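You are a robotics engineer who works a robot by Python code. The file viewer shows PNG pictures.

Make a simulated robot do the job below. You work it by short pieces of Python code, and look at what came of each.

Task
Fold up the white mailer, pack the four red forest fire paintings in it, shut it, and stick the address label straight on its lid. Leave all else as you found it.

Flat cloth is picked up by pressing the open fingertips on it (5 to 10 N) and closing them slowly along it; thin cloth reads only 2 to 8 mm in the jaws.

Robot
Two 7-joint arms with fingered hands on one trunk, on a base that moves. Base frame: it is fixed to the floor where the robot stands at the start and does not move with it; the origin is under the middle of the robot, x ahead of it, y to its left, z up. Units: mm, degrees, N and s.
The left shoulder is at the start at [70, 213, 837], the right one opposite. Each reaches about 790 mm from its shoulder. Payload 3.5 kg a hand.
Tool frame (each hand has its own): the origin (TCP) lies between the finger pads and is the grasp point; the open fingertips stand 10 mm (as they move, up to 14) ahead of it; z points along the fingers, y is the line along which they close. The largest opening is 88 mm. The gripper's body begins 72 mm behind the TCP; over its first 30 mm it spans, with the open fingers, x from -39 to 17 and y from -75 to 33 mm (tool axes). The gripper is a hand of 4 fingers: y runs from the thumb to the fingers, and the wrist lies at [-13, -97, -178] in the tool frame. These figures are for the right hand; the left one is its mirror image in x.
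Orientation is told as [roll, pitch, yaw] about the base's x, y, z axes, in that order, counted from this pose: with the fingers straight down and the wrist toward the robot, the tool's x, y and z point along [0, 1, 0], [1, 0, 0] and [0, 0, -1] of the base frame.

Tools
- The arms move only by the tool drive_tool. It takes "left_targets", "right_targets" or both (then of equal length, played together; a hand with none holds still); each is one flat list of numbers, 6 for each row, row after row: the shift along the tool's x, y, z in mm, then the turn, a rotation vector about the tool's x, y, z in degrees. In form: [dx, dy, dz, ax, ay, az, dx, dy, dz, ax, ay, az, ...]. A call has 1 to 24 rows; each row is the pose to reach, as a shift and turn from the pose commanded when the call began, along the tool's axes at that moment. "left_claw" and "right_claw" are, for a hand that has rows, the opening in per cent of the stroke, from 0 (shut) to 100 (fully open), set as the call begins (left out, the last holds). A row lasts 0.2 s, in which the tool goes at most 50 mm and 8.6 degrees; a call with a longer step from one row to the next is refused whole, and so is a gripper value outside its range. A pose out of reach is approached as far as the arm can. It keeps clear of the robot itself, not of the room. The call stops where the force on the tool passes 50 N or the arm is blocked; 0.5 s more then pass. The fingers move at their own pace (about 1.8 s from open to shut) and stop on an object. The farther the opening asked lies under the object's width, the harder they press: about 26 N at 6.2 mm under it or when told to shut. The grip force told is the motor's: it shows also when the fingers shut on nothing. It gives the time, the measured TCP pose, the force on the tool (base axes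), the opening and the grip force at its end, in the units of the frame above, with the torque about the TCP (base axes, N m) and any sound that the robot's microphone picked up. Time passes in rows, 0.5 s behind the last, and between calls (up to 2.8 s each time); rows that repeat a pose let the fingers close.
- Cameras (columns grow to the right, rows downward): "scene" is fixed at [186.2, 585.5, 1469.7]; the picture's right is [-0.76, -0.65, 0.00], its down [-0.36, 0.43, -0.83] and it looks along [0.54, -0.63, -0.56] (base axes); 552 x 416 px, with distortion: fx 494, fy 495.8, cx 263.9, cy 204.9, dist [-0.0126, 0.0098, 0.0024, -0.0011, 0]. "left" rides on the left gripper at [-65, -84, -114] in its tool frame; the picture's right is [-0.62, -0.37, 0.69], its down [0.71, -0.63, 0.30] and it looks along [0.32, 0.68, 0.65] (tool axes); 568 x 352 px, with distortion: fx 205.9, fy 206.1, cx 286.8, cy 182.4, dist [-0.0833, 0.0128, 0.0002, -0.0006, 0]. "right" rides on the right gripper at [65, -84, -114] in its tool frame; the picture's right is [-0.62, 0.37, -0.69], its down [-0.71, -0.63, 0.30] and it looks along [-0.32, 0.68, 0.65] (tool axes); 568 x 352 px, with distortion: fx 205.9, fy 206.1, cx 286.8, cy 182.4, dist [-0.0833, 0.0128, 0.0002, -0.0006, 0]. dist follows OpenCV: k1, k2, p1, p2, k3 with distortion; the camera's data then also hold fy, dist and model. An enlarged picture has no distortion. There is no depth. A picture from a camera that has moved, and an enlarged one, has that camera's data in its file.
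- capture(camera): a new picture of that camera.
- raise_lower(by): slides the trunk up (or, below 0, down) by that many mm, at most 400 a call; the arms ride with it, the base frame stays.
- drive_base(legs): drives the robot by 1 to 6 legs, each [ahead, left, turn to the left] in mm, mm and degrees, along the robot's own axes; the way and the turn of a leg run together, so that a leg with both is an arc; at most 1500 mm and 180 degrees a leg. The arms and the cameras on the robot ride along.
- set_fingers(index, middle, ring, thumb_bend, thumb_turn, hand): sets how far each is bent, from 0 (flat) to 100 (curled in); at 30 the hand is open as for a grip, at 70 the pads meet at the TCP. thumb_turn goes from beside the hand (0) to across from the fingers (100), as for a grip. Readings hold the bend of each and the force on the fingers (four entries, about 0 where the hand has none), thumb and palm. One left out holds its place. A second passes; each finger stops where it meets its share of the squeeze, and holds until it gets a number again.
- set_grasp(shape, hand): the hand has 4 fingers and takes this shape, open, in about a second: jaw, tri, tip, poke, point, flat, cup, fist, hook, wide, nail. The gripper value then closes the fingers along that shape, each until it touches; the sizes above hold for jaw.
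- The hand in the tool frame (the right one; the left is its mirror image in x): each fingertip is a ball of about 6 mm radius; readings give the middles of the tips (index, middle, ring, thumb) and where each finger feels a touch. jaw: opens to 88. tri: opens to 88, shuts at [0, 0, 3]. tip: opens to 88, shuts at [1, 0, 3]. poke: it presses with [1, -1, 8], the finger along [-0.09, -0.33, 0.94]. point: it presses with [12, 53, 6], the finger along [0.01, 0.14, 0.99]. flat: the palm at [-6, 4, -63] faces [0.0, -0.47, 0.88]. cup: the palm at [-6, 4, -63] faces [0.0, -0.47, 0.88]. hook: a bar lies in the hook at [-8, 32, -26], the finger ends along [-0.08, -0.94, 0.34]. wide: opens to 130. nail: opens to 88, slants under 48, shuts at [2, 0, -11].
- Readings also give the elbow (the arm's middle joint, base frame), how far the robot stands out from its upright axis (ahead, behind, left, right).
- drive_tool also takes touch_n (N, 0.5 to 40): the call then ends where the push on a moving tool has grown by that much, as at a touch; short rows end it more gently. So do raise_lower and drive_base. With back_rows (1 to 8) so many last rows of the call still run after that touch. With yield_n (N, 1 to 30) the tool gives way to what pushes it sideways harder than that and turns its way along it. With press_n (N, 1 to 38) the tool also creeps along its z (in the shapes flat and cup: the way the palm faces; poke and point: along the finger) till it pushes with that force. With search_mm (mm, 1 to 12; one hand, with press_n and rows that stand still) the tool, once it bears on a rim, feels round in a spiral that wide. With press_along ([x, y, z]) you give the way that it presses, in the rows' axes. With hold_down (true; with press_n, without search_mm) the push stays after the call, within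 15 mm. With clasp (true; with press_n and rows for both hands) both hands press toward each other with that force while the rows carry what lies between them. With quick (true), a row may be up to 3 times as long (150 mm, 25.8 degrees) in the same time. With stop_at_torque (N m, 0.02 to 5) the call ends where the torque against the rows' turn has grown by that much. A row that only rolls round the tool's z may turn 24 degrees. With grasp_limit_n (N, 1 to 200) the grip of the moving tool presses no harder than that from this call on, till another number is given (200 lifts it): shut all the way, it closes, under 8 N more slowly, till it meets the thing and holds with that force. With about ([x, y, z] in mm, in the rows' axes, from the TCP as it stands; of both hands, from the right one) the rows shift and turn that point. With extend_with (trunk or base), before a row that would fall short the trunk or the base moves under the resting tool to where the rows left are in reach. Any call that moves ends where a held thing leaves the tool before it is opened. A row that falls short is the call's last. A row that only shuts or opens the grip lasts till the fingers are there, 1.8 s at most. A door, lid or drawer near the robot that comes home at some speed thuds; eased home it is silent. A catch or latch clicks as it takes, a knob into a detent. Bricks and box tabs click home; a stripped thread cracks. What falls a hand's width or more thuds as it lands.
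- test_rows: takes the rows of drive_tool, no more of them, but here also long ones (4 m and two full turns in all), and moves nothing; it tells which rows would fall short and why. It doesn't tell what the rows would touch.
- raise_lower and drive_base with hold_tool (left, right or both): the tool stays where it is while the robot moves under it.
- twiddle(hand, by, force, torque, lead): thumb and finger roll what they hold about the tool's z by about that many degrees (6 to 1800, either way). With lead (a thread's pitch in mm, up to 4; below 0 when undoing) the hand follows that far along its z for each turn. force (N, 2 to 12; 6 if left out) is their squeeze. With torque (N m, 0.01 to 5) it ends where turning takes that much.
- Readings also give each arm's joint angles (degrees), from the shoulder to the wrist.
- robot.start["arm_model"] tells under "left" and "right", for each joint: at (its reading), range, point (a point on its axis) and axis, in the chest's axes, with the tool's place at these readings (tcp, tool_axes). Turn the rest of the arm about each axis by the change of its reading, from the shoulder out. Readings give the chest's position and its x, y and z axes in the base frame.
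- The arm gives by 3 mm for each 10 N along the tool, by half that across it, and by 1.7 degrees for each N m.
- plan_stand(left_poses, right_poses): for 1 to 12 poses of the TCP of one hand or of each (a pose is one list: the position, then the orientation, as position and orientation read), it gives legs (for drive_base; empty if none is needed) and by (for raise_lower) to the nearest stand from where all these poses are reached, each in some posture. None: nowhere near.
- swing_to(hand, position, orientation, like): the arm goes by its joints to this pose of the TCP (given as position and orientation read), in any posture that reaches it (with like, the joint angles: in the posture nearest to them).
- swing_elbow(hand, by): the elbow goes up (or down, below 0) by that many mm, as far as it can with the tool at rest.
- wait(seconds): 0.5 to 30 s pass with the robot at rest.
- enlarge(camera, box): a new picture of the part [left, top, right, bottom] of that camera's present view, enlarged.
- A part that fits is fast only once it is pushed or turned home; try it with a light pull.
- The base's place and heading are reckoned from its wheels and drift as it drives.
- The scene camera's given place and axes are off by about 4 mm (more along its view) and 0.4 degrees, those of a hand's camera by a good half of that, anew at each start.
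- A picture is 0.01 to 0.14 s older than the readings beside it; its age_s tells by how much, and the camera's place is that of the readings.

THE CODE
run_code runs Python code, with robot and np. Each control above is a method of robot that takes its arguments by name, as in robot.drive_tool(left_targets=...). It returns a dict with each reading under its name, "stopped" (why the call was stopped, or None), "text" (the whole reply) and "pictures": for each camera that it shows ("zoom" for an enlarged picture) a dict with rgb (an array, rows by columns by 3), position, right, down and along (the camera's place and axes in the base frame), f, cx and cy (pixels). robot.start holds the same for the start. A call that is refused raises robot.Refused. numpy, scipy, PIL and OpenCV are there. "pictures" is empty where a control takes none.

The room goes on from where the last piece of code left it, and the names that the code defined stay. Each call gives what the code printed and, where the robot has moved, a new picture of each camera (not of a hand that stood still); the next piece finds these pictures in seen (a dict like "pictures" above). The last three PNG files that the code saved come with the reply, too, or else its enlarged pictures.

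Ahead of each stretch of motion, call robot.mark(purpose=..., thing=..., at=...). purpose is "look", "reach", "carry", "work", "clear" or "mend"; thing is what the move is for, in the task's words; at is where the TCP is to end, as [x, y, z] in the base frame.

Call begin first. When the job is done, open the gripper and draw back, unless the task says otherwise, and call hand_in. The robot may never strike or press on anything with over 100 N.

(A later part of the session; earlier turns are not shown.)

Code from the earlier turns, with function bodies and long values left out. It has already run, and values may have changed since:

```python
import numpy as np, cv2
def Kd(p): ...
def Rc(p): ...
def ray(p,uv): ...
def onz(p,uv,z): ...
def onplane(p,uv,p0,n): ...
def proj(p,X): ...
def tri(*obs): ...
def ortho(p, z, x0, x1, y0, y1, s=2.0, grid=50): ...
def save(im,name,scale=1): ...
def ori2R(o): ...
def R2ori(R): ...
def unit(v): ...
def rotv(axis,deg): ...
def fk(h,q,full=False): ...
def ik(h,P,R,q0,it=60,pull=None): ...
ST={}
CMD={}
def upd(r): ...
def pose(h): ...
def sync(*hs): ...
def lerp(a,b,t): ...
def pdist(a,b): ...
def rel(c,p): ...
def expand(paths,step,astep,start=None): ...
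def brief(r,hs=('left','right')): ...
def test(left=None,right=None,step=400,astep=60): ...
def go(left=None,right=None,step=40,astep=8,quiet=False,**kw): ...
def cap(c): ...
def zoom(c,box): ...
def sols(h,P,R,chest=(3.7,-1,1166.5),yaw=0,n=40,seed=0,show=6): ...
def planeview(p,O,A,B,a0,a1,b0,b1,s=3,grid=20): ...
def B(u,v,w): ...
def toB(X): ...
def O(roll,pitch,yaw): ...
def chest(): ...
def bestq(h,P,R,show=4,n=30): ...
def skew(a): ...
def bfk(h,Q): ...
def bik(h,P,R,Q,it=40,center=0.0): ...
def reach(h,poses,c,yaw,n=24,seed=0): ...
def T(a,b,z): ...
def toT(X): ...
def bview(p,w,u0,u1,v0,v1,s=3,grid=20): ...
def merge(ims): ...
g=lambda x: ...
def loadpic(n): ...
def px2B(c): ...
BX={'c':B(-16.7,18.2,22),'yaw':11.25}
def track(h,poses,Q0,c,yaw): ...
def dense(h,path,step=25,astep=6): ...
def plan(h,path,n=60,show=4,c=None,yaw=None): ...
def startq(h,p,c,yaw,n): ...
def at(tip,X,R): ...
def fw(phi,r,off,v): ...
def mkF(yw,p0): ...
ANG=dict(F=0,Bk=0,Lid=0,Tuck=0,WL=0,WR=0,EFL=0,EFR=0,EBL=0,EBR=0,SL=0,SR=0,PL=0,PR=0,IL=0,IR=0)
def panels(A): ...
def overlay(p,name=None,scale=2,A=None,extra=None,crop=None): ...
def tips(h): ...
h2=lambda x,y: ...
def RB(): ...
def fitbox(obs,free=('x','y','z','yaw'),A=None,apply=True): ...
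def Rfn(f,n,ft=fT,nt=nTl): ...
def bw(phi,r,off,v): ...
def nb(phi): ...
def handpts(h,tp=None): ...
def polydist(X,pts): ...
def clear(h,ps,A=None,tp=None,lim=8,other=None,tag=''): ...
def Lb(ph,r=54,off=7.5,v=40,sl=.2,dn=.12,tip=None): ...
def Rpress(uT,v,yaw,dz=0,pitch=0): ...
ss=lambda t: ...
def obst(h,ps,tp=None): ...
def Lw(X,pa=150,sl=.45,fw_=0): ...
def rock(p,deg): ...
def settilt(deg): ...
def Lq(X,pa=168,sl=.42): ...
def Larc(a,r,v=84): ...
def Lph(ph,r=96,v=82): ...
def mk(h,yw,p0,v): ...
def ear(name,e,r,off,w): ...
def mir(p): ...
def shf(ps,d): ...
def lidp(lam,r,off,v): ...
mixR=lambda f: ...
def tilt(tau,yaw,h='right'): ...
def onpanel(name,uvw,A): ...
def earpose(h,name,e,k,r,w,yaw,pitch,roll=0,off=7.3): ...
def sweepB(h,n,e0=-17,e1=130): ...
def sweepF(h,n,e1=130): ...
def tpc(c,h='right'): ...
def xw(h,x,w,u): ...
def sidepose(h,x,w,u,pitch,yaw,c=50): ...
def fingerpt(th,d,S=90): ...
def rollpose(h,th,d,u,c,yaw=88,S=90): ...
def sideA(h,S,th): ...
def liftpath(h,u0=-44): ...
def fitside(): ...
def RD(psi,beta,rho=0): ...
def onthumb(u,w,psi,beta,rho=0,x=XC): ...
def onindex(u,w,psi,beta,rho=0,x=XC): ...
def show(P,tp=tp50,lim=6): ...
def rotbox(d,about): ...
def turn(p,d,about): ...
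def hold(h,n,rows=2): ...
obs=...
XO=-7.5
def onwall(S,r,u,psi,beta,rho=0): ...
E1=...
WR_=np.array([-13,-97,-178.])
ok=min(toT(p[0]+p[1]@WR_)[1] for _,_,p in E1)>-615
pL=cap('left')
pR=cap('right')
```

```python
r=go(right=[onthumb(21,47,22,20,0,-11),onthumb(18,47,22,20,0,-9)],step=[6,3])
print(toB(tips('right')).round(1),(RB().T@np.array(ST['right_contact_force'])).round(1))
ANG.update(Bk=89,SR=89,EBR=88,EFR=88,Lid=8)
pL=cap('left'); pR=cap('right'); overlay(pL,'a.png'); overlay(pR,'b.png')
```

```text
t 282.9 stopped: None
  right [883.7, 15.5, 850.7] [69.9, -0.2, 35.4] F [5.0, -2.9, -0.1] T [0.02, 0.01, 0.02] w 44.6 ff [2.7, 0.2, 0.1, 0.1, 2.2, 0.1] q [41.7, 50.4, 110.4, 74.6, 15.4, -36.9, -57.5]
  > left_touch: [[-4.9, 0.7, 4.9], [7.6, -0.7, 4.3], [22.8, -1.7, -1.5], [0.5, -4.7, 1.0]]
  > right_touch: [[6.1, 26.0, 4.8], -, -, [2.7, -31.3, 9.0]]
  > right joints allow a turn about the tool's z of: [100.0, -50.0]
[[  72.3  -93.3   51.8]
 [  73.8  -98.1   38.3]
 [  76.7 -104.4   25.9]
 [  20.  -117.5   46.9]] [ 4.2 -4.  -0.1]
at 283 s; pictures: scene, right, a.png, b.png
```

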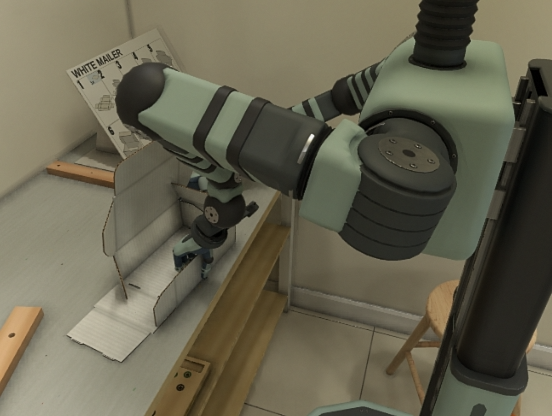

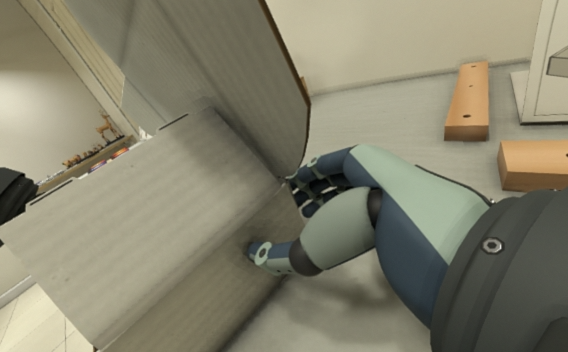

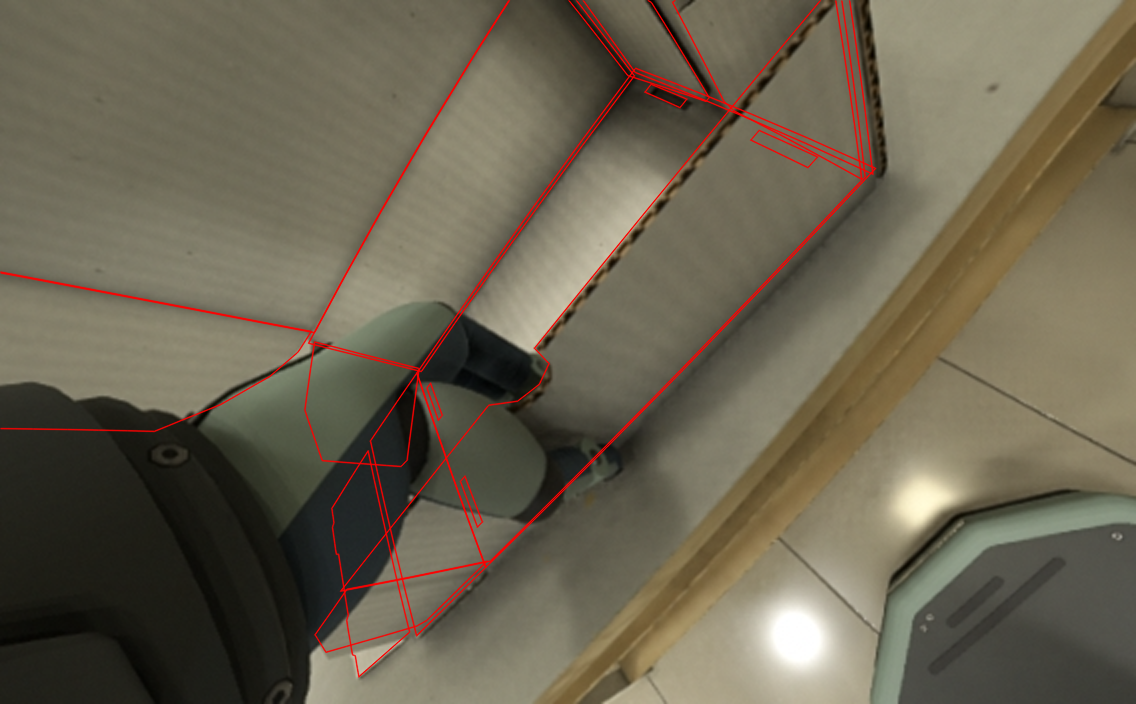

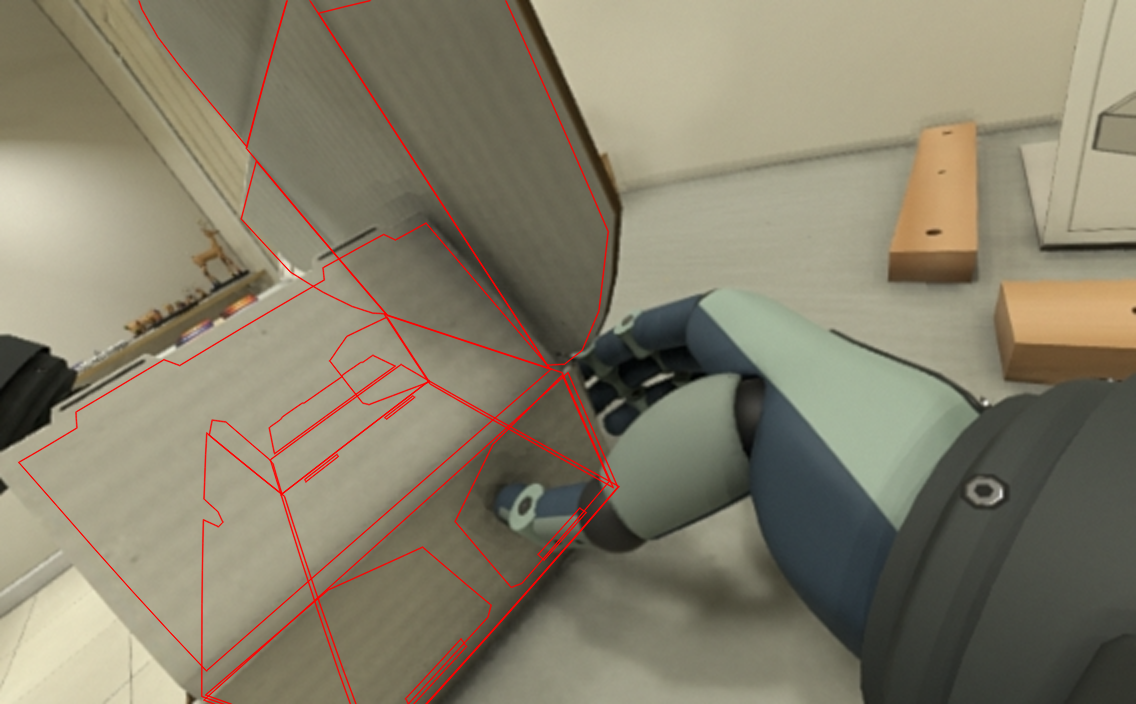

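```python
XO=-8.0
Aup={**ANG,'SR':89,'PR':29,'IR':0}
E2=[('u1',{},onthumb(23,47,18,20,0,XO)),('u2',{},onthumb(24,47,2,20,0,XO)),('u3',{},onthumb(21,48,-14,19,-2,XO)),('a4',{},onthumb(10,49,-16,19,-14,XO)),('a3',{},onthumb(-4,50,-18,18,-36,XO)),('a2',{},onthumb(-14,52,-13,19,-62,XO)),('a1',{'PR':40},onthumb(-20,52,-3,27,-86,XO))]
RP=[]
for th,d,c in[(60,33,50),(80,33,50),(100,34,50)]:
    f,pt,p=rollpose('right',th,d,-12,c,yaw=89); RP.append(('r%d %d'%(th,pt),{'PR':min(th,90),'IR':max(0,th-90)},(p[0]-0.6*RB()[:,1],p[1])))
show(E2+RP); t=test(right=[p for _,_,p in E2+RP])
```

```text
u1 ix[ 77. -96.  51.] rg[  81. -107.   26.] th[  23. -116.   47.] {'SR:thumb2': 0, 'Bk:index2': 2, 'EBR:thumb2': 3, 'Bk:middle2': 4, 'EBR:index2': 5, 'EBR:middle2': 5}
u2 ix[  81. -111.   51.] rg[  82. -123.   26.] th[  24. -116.   47.] {'SR:thumb2': 0, 'EBR:thumb2': 3}
u3 ix[  77. -127.   54.] rg[  75. -138.   28.] th[  21. -116.   48.] {'SR:thumb2': 0, 'EBR:thumb2': 3}
a4 ix[  64. -124.   66.] rg[  68. -137.   41.] th[  10. -116.   49.] {'SR:thumb2': 0, 'EBR:thumb2': 3}
a3 ix[  41. -117.   85.] rg[  54. -131.   65.] th[  -4. -116.   50.] {'SR:thumb2': 0, 'EFR:thumb2': 3}
a2 ix[  12. -103.  102.] rg[  35. -115.   90.] th[ -14. -116.   52.] {'SR:thumb2': 0, 'EFR:thumb2': 3, 'IR:index2': 4, 'IR:middle2': 6}
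a1 ix[-19. -89. 103.] rg[  9. -93. 102.] th[ -20. -116.   52.] {'SR:thumb2': 0, 'IR:index2': 0, 'IR:middle2': 0, 'EFR:thumb2': 3, 'IR:ring2': 3}
r60 -52 ix[-27. -80.  95.] rg[  1. -83.  97.] th[ -23. -116.   50.] {'SR:thumb2': 0, 'IR:index2': 2, 'IR:middle2': 2, 'EFR:thumb2': 3, 'IR:ring2': 4}
r80 -43 ix[-27. -73.  85.] rg[  1. -76.  86.] th[ -23. -116.   46.] {'SR:thumb2': 0, 'EFR:thumb2': 3, 'IR:index2': 3, 'IR:middle2': 3, 'IR:ring2': 5}
r100 -36 ix[-27. -69.  72.] rg[  1. -71.  74.] th[ -23. -116.   39.] {'SR:thumb2': 0, 'EFR:thumb2': 3, 'IR:index2': 3, 'IR:middle2': 3, 'IR:ring2': 4}
every row is in reach
right fingertips at the last pose, as now bent (base frame): [[803.0, 38.0, 876.0], [817.0, 40.0, 875.0], [831.0, 42.0, 877.0], [818.0, -7.0, 842.0]]
at 283 s; pictures: scene
```

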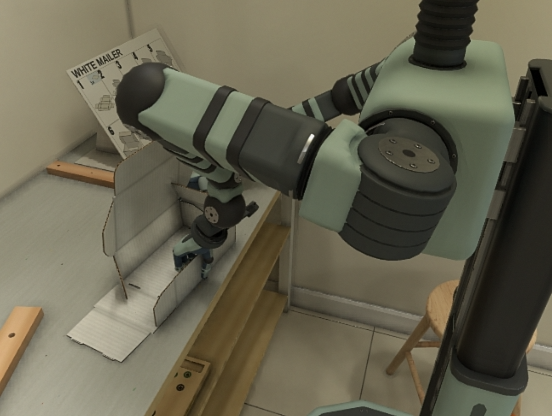

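```python
robot.mark(purpose='work',thing='white mailer',at=[float(x) for x in RP[-1][2][0]])
r=go(right=[p for _,_,p in E2],step=12,astep=7)
print(toB(tips('right')).round(1),(RB().T@np.array(ST['right_contact_force'])).round(1))
ANG.update(PR=40)
pL=cap('left'); pR=cap('right'); zL=zoom('left',(230,0,460,130)); overlay(zL,'a.png'); overlay(pR,'b.png')
```

```text
t 288.0 stopped: None
  right [819.6, 4.6, 881.3] [7.3, -62.5, 92.1] F [1.7, -0.6, -0.2] T [-0.01, -0.04, -0.02] w 44.3 ff [0.0, 0.1, 0.1, 0.1, 2.3, 0.0] q [38.2, 53.6, 97.2, 80.0, -23.6, -59.7, -112.9]
  > left_touch: [[-4.7, -0.5, 5.7], [6.6, -0.5, 3.1], [22.6, -1.3, -0.4], [-0.3, -4.9, 1.1]]
  > right_touch: [-, -, -, [2.6, -27.9, 8.4]]
  > right joints allow a turn about the tool's z of: [320.0, -110.0]
[[ -19.6  -88.5  102.8]
 [  -5.5  -89.4  101.6]
 [   8.4  -92.5  102.1]
 [ -21.3 -114.    51.6]] [ 1.5 -1.  -0.2]
at 288 s; pictures: scene, right, a.png, b.png
```

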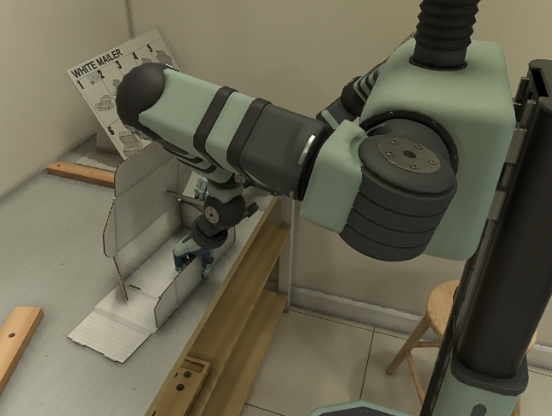

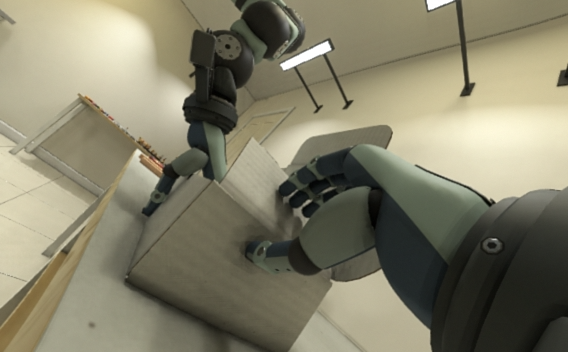

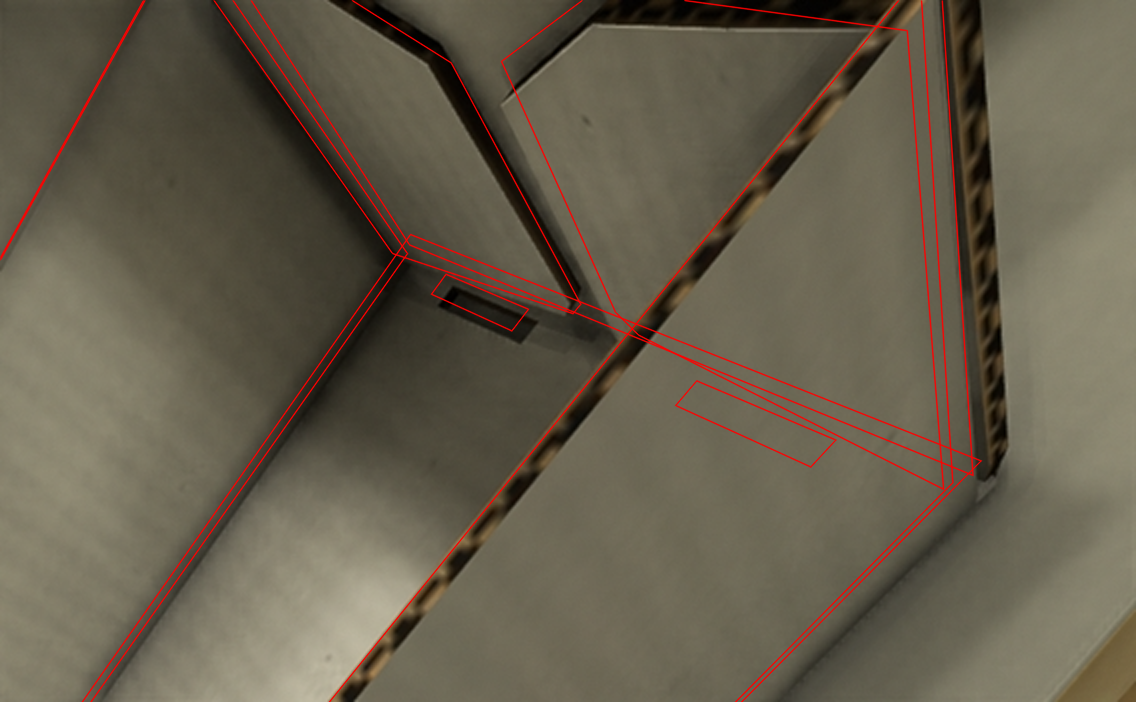

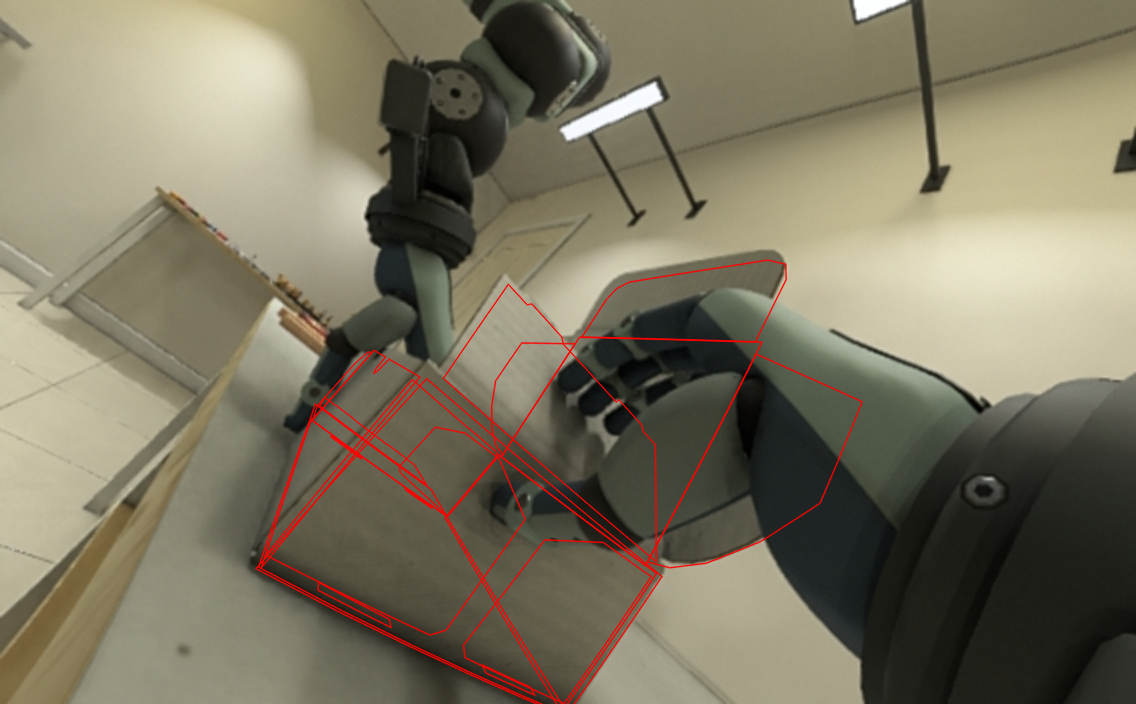

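```python
BX['c']=B(-0.5,1.5,0); ANG['Bk']=86
RP=[]
for th,d,c in[(60,33,50),(80,33,50),(100,34,50),(118,37,50)]:
    f,pt,p=rollpose('right',th,d,-10,c,yaw=89); RP.append((p[0]-0.6*RB()[:,1],p[1]))
r=go(right=RP,step=6,astep=4,touch_n=8)
print(toB(tips('right')).round(1),(RB().T@np.array(ST['right_contact_force'])).round(1))
ANG.update(PR=80,IR=35,SR=90)
pL=cap('left'); pR=cap('right'); zL=zoom('left',(230,0,460,130)); overlay(zL,'a.png'); overlay(pR,'b.png')
```

```text
off right 3.3 0.4
t 290.4 stopped: None
  right [815.1, 15.9, 851.9] [-0.4, -33.0, 102.7] F [1.4, -4.3, 4.8] T [-0.02, 0.0, -0.03] w 44.7 ff [0.9, 1.2, 0.0, 0.0, 4.1, 0.0] q [65.2, 57.5, 77.4, 94.2, 6.1, -35.1, -127.5]
  > left_touch: [[-5.6, -0.4, 4.8], [7.0, -1.2, 3.3], [22.7, -2.5, -0.8], [-0.5, -5.1, 1.0]]
  > right_touch: [[4.8, 23.9, 6.1], [-9.9, 24.9, 5.3], -, [0.2, -24.6, 4.9]]
  > right joints allow a turn about the tool's z of: [100.0, -120.0]
[[ -23.2  -68.1   62.6]
 [  -9.6  -66.8   61.6]
 [   5.   -69.5   64.4]
 [ -19.8 -116.6   32.1]] [ 0.4 -4.5  4.8]
at 290 s; pictures: scene, right, a.png, b.png
```

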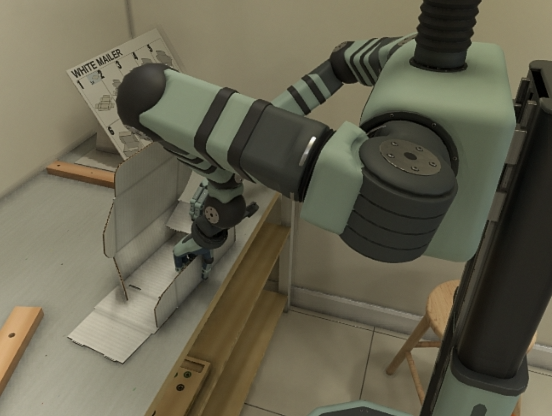

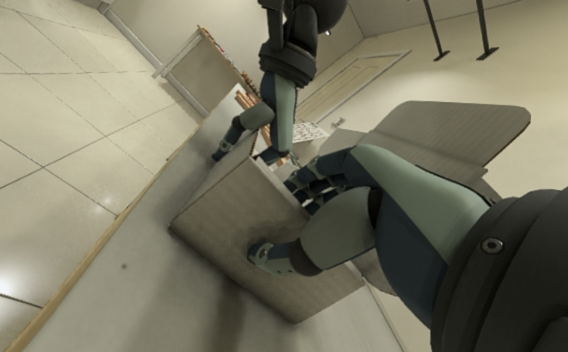

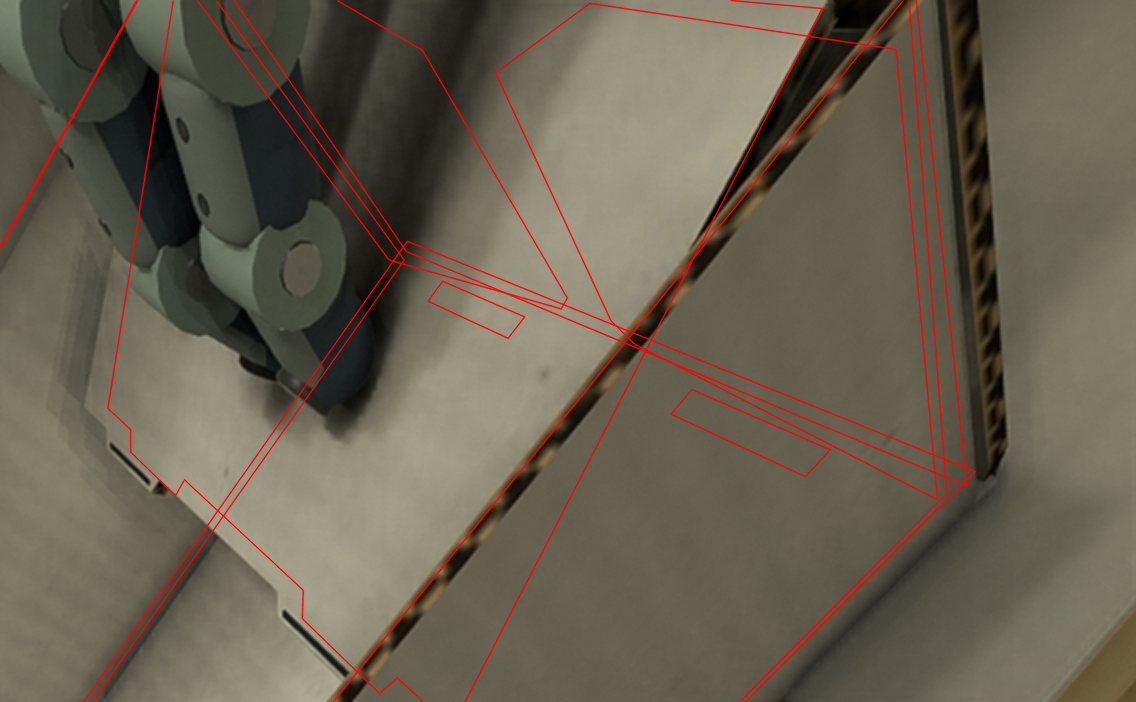

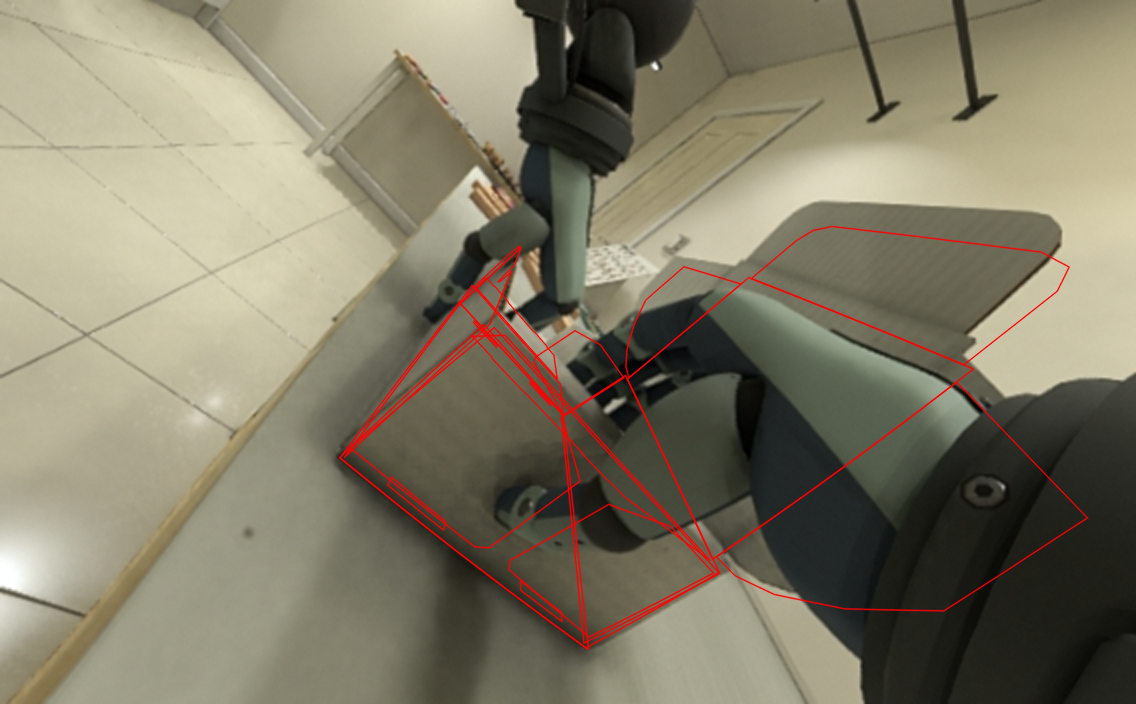

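```python
BX['c']=B(0,-1.5,0)
pA=[sidepose('right',46,49,-10,-19,89.5),sidepose('right',49,38,-10,-8,90)]
for p in pA: print(toB(tpc(50)@p[1].T+p[0]).round(1)[[1,3]])
r=go(right=pA,step=6,astep=5,quiet=True); print(r['stopped'],(RB().T@np.array(ST['right_contact_force'])).round(1),toB(tips('right')).round(1))
pB=at(tpc(22)[3],xw('right',-8,28,-19),O(0,-6,90))
r=go(right=[lerp(CMD['right'],pB,f) for f in (.3,.65,1,1)],right_claw=22,step=20)
print(toB(tips('right')).round(1),(RB().T@np.array(ST['right_contact_force'])).round(1))
ANG.update(PR=90,IR=65,SR=90)
pL=cap('left'); pR=cap('right'); zL=zoom('left',(230,0,460,130)); overlay(zL,'a.png'); overlay(pR,'b.png')
```

```text
[[ -10.   -61.5   49. ]
 [ -20.5 -116.4   30.8]]
[[ -10.   -58.5   38. ]
 [ -20.  -115.9   30.6]]
None [ 0.9 -2.5  3.2] [[ -24.1  -59.1   38. ]
 [ -11.8  -58.3   37.1]
 [   3.2  -59.    41.4]
 [ -20.9 -115.7   32.5]]
t 293.5 stopped: None
  right [816.1, 8.5, 836.6] [-0.4, -5.8, 103.5] F [0.2, -4.2, 4.2] T [-0.02, -0.03, 0.04] w 20.9 ff [4.1, 1.6, 1.6, 0.0, 10.9, 0.0] q [80.4, 51.1, 72.1, 100.8, 30.5, -13.5, -123.1]
  > left_touch: [[-6.8, 0.2, 5.5], [6.9, -1.0, 2.9], [23.0, -2.3, -1.1], [0.3, -4.0, 0.6]]
  > right_touch: [[5.2, 10.6, 3.4], [-9.3, 9.9, 2.6], [-23.1, 9.9, 1.0], [0.5, -10.4, 2.3]]
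  > right joints allow a turn about the tool's z of: [80.0, -120.0]
[[ -24.5  -85.9   33.2]
 [  -9.9  -83.9   33.3]
 [   3.7  -85.3   35.1]
 [ -18.7 -113.7   31.6]] [-0.8 -4.1  4.2]
at 293 s; pictures: scene, right, a.png, b.png
```

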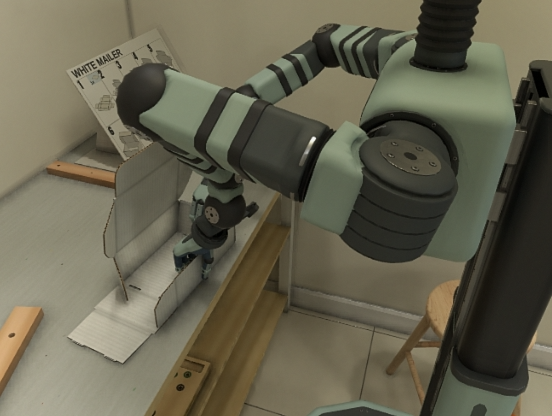

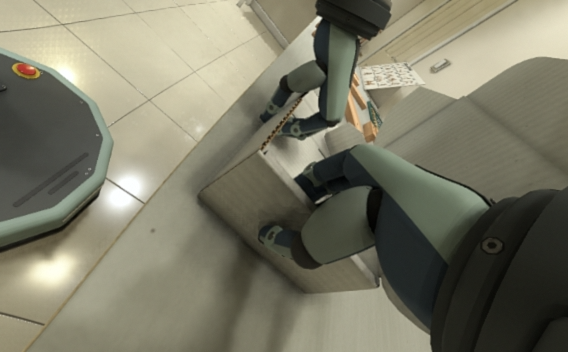

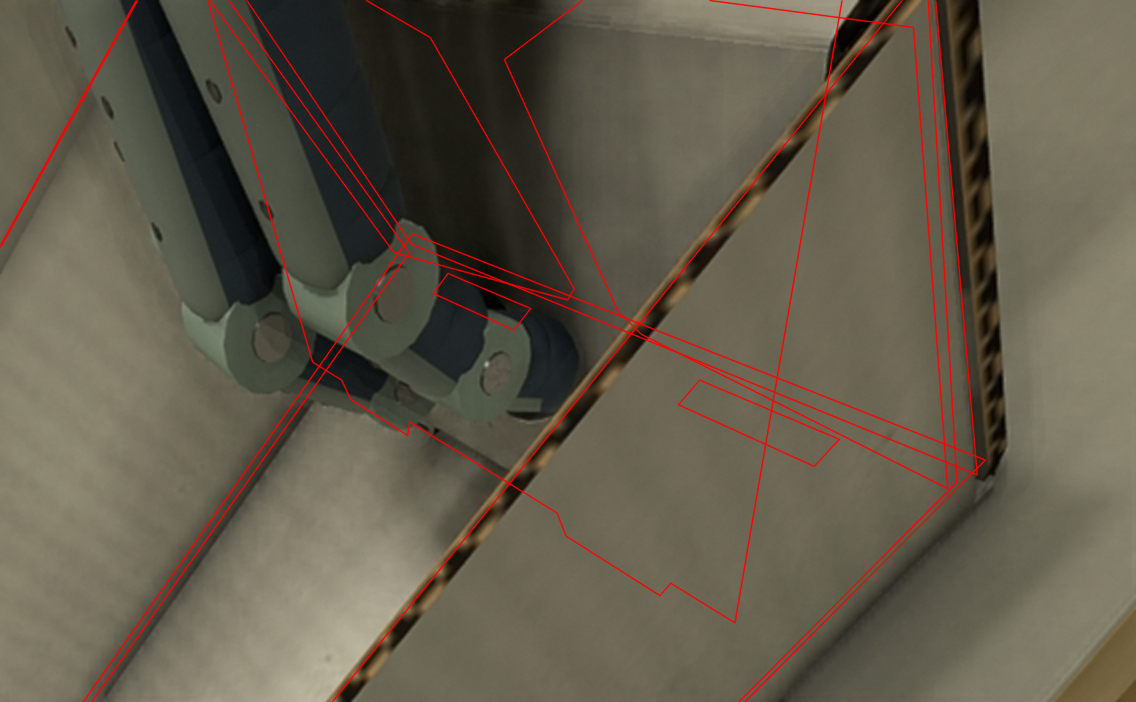

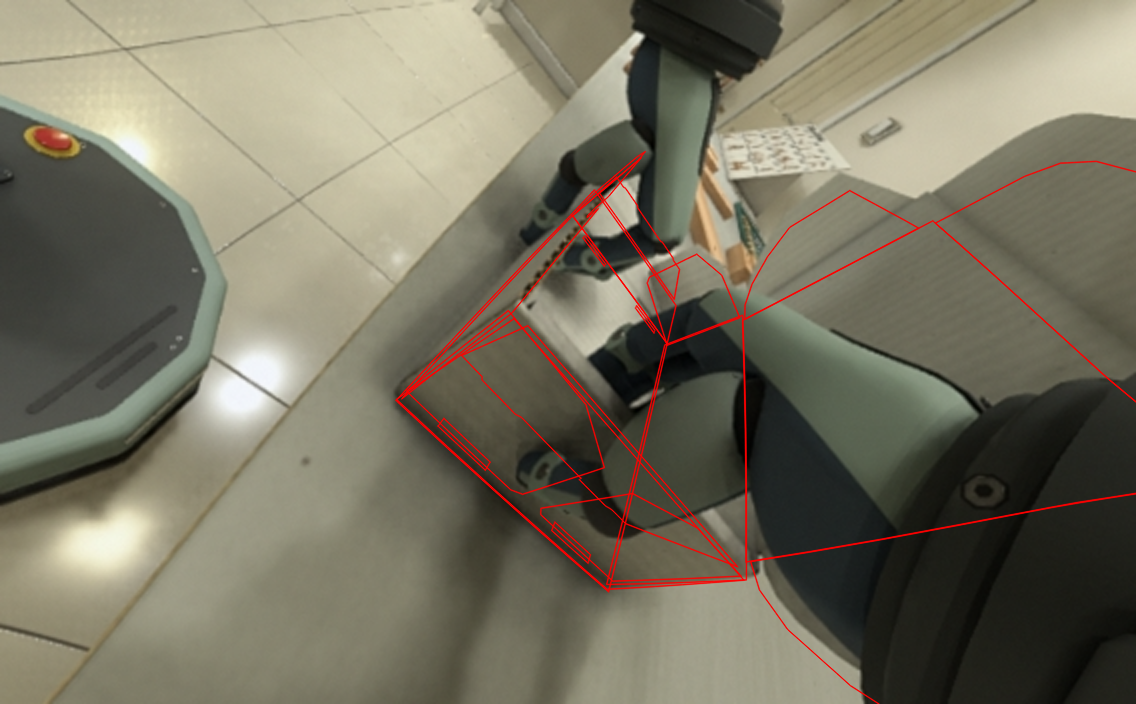

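```python
print(toB(pose('right')[0]),toB(CMD['right'][0]))
pC=(CMD['right'][0]-5.0*RB()[:,1]-[0,0,2],CMD['right'][1])
r=go(right=[lerp(CMD['right'],pC,f) for f in (.5,1,1,1,1)],right_claw=0,step=20)
print(r['text'][-300:])
print(toB(tips('right')).round(1),(RB().T@np.array(ST['right_contact_force'])).round(1))
ANG.update(PR=90,IR=90,SR=90,EFR=90,EBR=90)
pL=cap('left'); pR=cap('right'); zL=zoom('left',(230,0,460,130)); overlay(zL,'a.png'); overlay(pR,'b.png')
```

```text
[-19.45039595 -99.13460307  33.80001   ] [-19.         -99.05233806  32.04138797]
  off right 4.5 0.5
t 294.6 stopped: None
  right [816.7, 6.7, 836.2] [-0.4, -6.1, 103.7] F [-1.3, -0.7, 7.0] T [0.02, 0.01, 0.06] w 17.6 ff [12.5, 7.7, 2.8, 0.0, 22.5, 0.1] q [80.5, 51.5, 71.9, 100.5, 30.2, -14.3, -123.7]
  > left_mean force: [3.81, 2.13, 20.56]
  > left_touch: [[-5.5, 0.0, 4.8], [6.6, -0.7, 2.8], [23.1, -2.1, -0.3], [0.3, -4.6, 2.0]]
  > right_mean force: [-0.46, -1.21, 7.22]
  > right_touch: [[4.6, 10.1, 3.3], [-9.0, 9.4, 2.9], [-23.4, 10.1, 0.1], [0.9, -8.7, 1.3]]
  > right joints allow a turn about the tool's z of: [80.0, -120.0]
 turn about the tool's z of: [80.0, -120.0]
trunk travel left (down, up): [-764.0, 76.0]
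robot x, y, heading: [356.6, -28.4, 21.2]
stands out: [494.0, 265.0, 271.0, 500.0]
chest position: [357.4, -29.2, 1199.5]
chest axes: [[0.9325, 0.3613, -0.0011], [-0.3613, 0.9325, 0.001], [0.0013, -0.0005, 1.0]]
[[ -23.6  -87.7   32.2]
 [ -10.5  -87.2   32.7]
 [   3.8  -87.1   34.7]
 [ -20.3 -113.5   30.9]] [-1.4 -0.4  7. ]
at 295 s; pictures: scene, right, a.png, b.png
```

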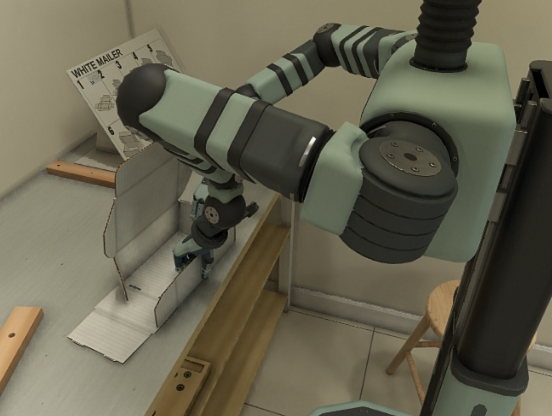

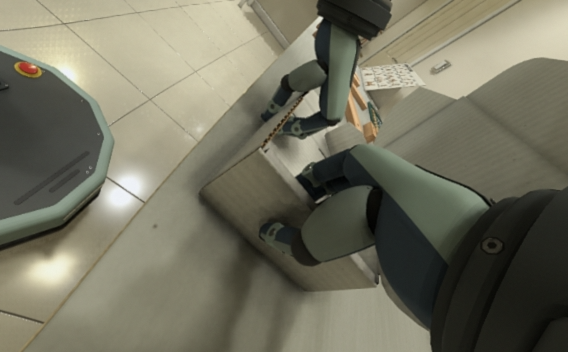

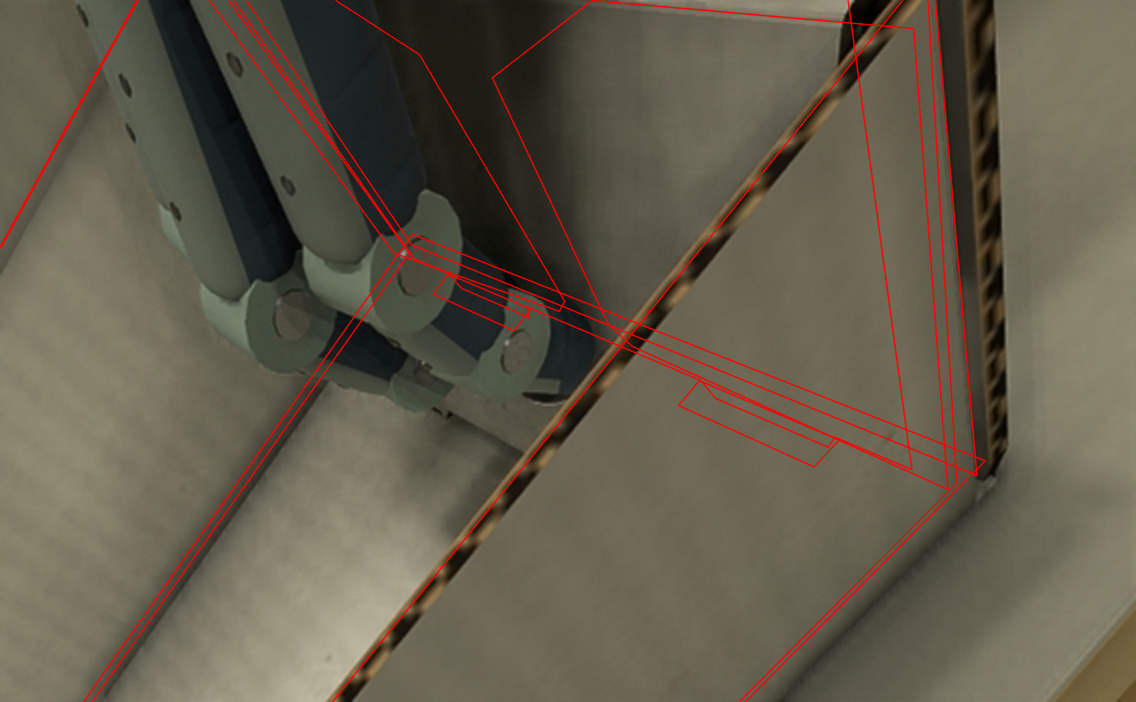

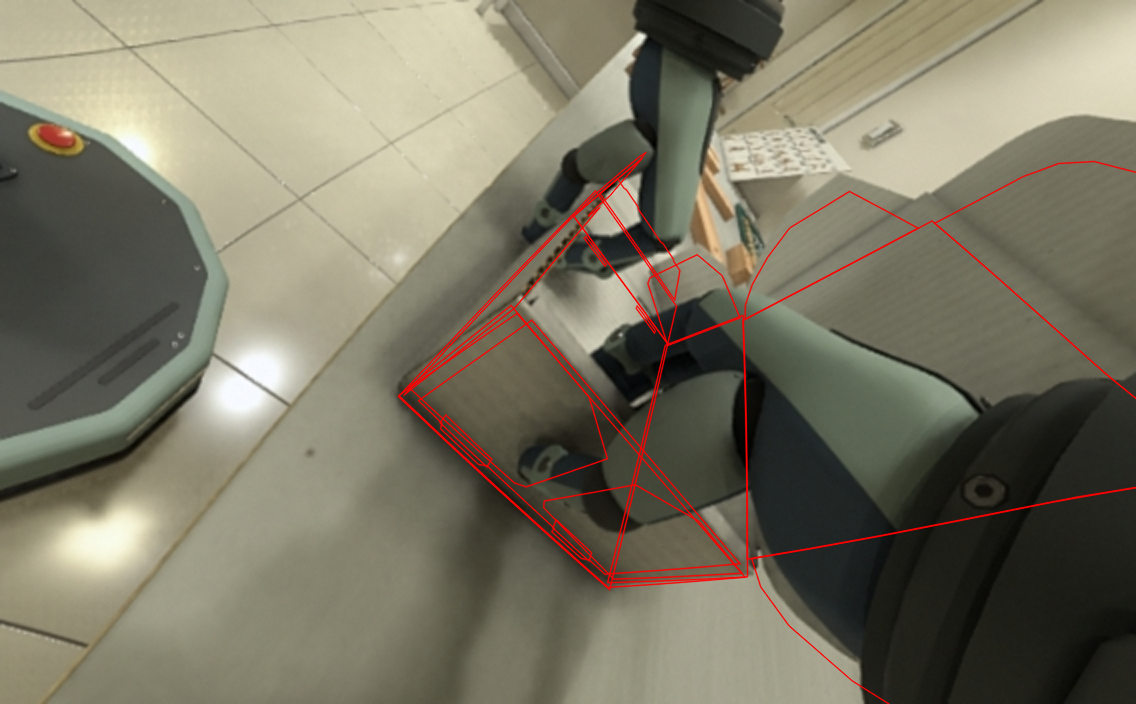

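```python
z1=zoom('right',(235,130,315,190)); save(z1['rgb'],'a.png',2)
z2=zoom('right',(335,240,400,300)); save(z2['rgb'],'b.png',2)
z3=zoom('left',(290,60,350,100)); save(z3['rgb'],'c.png',2)
```

```text
at 297 s; pictures: a.png, b.png, c.png
```

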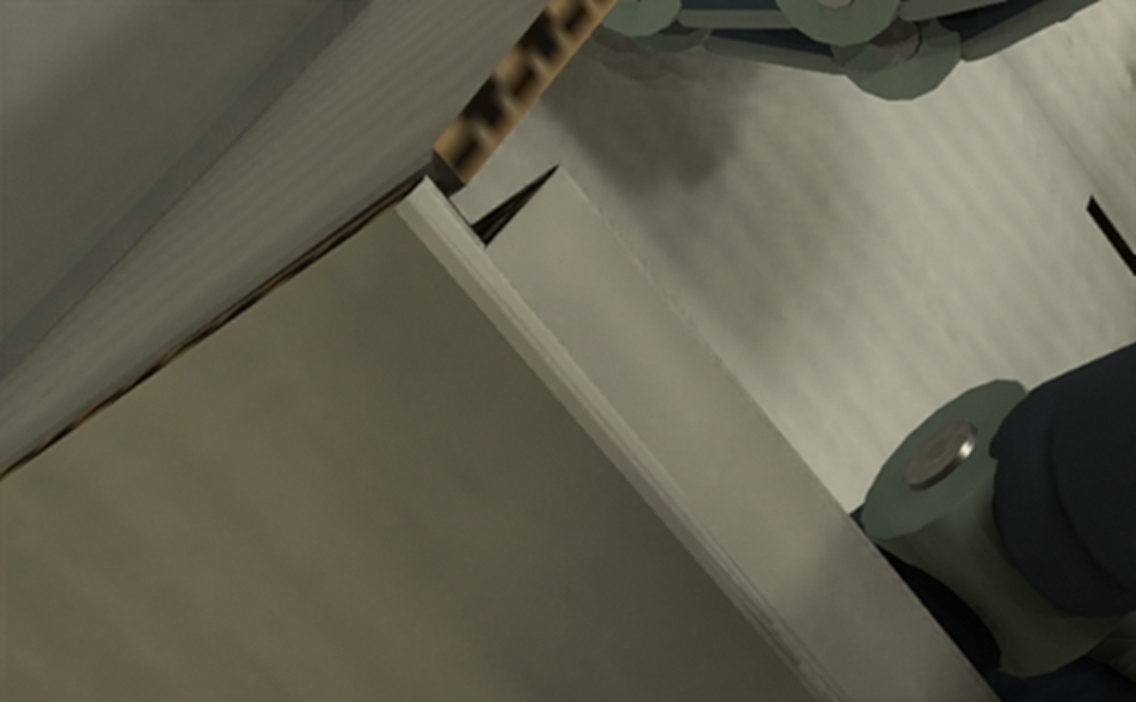

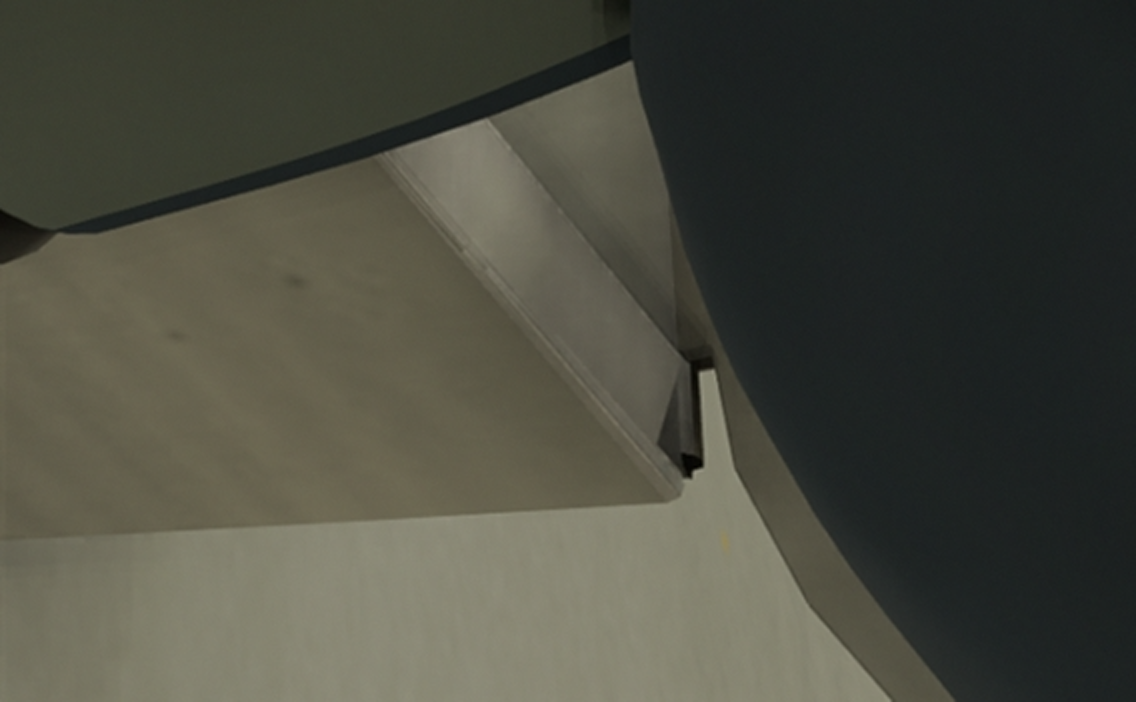

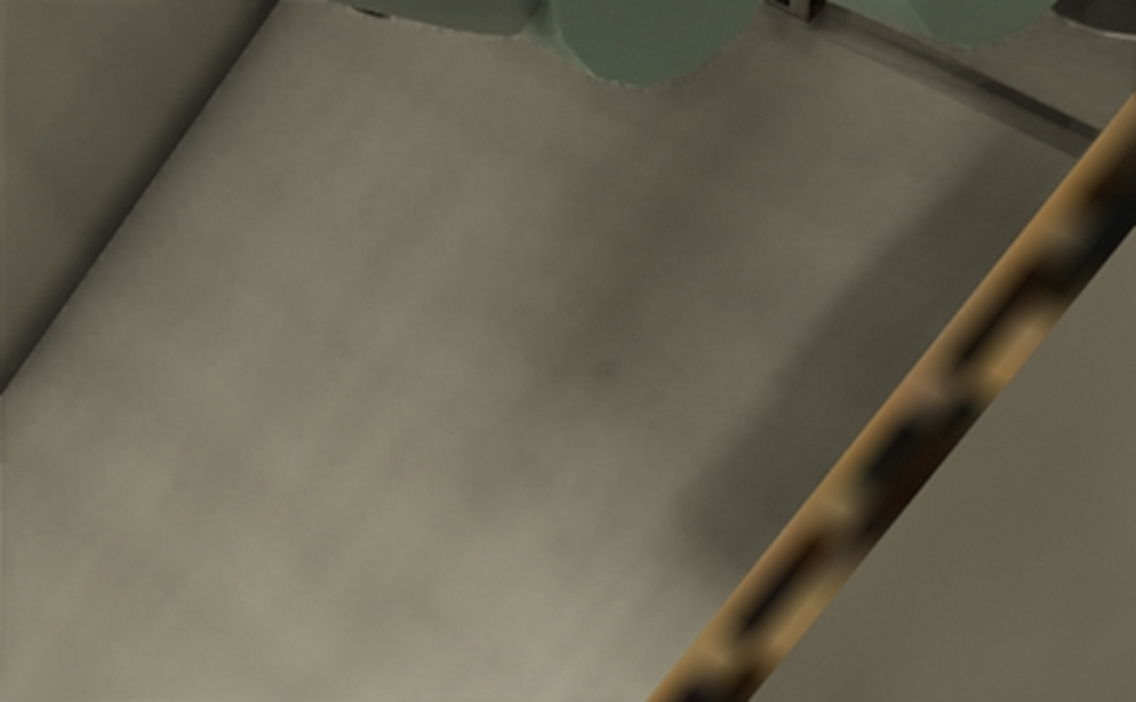

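```python
def onu(p,px,u): return toB(onplane(p,px,B(u,0,0),RB()[:,0]))
def ray2d(p,px):
    o,v=ray(p,px); o=toB(o); v=RB().T@v; return o[1:],unit(v[1:])
def x2d(a,b):
    t=np.linalg.solve(np.stack([a[1],-b[1]],1),b[0]-a[0]); return a[0]+t[0]*a[1]
zL=zoom('left',(300,0,450,100)); save(zL['rgb'],'a.png',2)
for n,px,u in[('outer top outside',(395,208),-67.5),('outer top inside',(427,177),-67.5),('spine near',(487,243),-63),('spine far',(558,167),-63)]:
    print(n,onu(z1,h2(*px),u).round(1),[onu(z1,h2(*px),uu).round(1)[1:] for uu in (u-3,u+3)])
for n,px,u in[('outer top outside',(668,502),67.5),('spine near',(657,443),63),('spine far',(688,360),63)]:
    print(n,onu(z2,h2(*px),u).round(1))
print(toB(z1['position']),toB(zL['position']))
```

```text
outer top outside [-67.5 -93.4  61.5] [array([-112.9,   76.2]), array([-73.9,  46.8])]
outer top inside [-67.5 -91.   62.6] [array([-111. ,   77.1]), array([-71.1,  48.1])]
spine near [-63.  -92.1  63.7] [array([-107.4,   74.8]), array([-76.8,  52.5])]
spine far [-63.  -85.4  65.8] [array([-101.7,   76.6]), array([-69.,  55.])]
outer top outside [  67.5 -106.    72. ]
spine near [  63.  -104.4   73.4]
spine far [ 63.  -98.4  75.8]
[ -83.23638129 -195.57835909  138.70001   ] [-133.61428277  -45.0050645   132.60001   ]
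at 297 s; pictures: a.png
```

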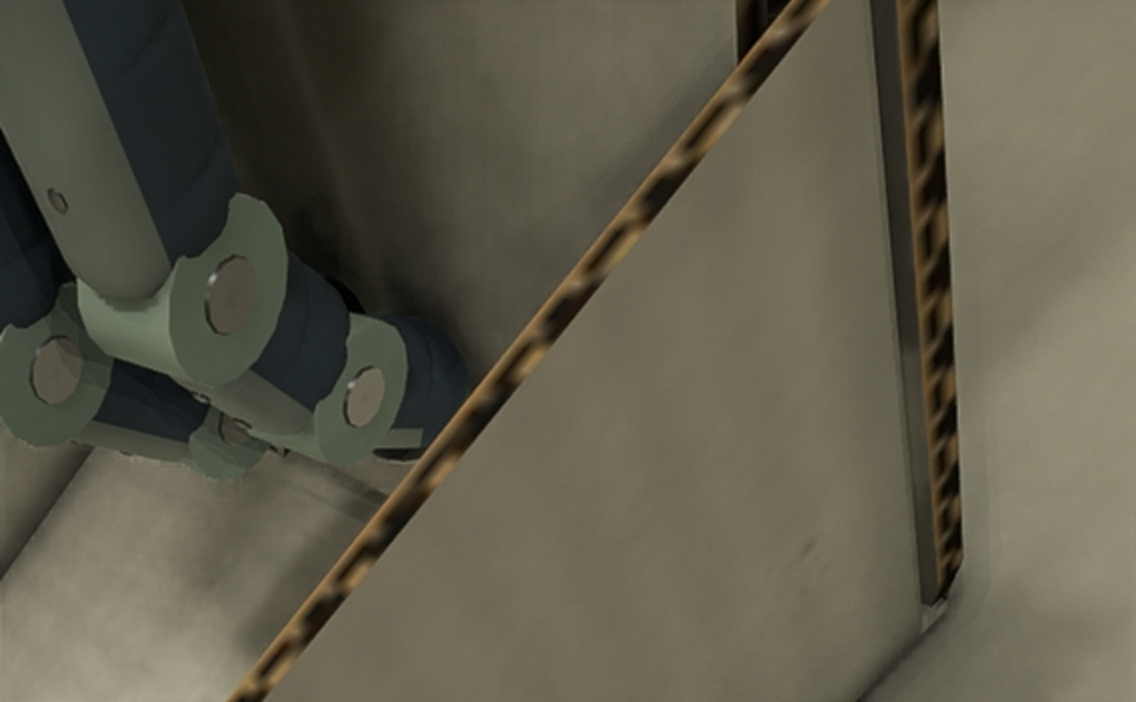

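```python
for px in ((830,3),(1100,132),(810,20)):
    o,v=ray(z3,h2(*px)); o=toB(o); v=RB().T@v
    print(px,[(o+v*(w-o[2])/v[2]).round(1) for w in (0,3,6,9)])
P,R_=pose('right'); print([toB(P+R_@np.array(t)).round(1) for t in ST['right_touch'] if t])
# the slot as this camera saw it before, for its offset
r=upd(robot.capture(camera='scene')); 
z4=zoom('left',(325,45,365,75)); save(z4['rgb'],'a.png',2)
z5=zoom('scene',(165,170,245,240)); save(z5['rgb'],'b.png',2)
print(ST['right_width'],ST['right_finger forces'],ST['right_contact_force'])
```

```text
(830, 3) [array([ 20.2, -92.6,   0. ]), array([ 16.7, -91.6,   3. ]), array([ 13.2, -90.5,   6. ]), array([  9.7, -89.4,   9. ])]
(1100, 132) [array([ -1.3, -92.8,   0. ]), array([ -4.3, -91.7,   3. ]), array([ -7.3, -90.7,   6. ]), array([-10.3, -89.6,   9. ])]
(810, 20) [array([ 20.6, -91.5,   0. ]), array([ 17.1, -90.5,   3. ]), array([ 13.6, -89.4,   6. ]), array([ 10.1, -88.3,   9. ])]
[array([-23.9, -90.7,  31.2]), array([-10.3, -91.3,  31.6]), array([  4.1, -90.9,  34.5]), array([ -20.1, -109.5,   31.2])]
17.6 [12.5, 7.7, 2.8, 0.0, 22.5, 0.1] [-1.3, -0.7, 7.0]
at 297 s; pictures: a.png, b.png
```

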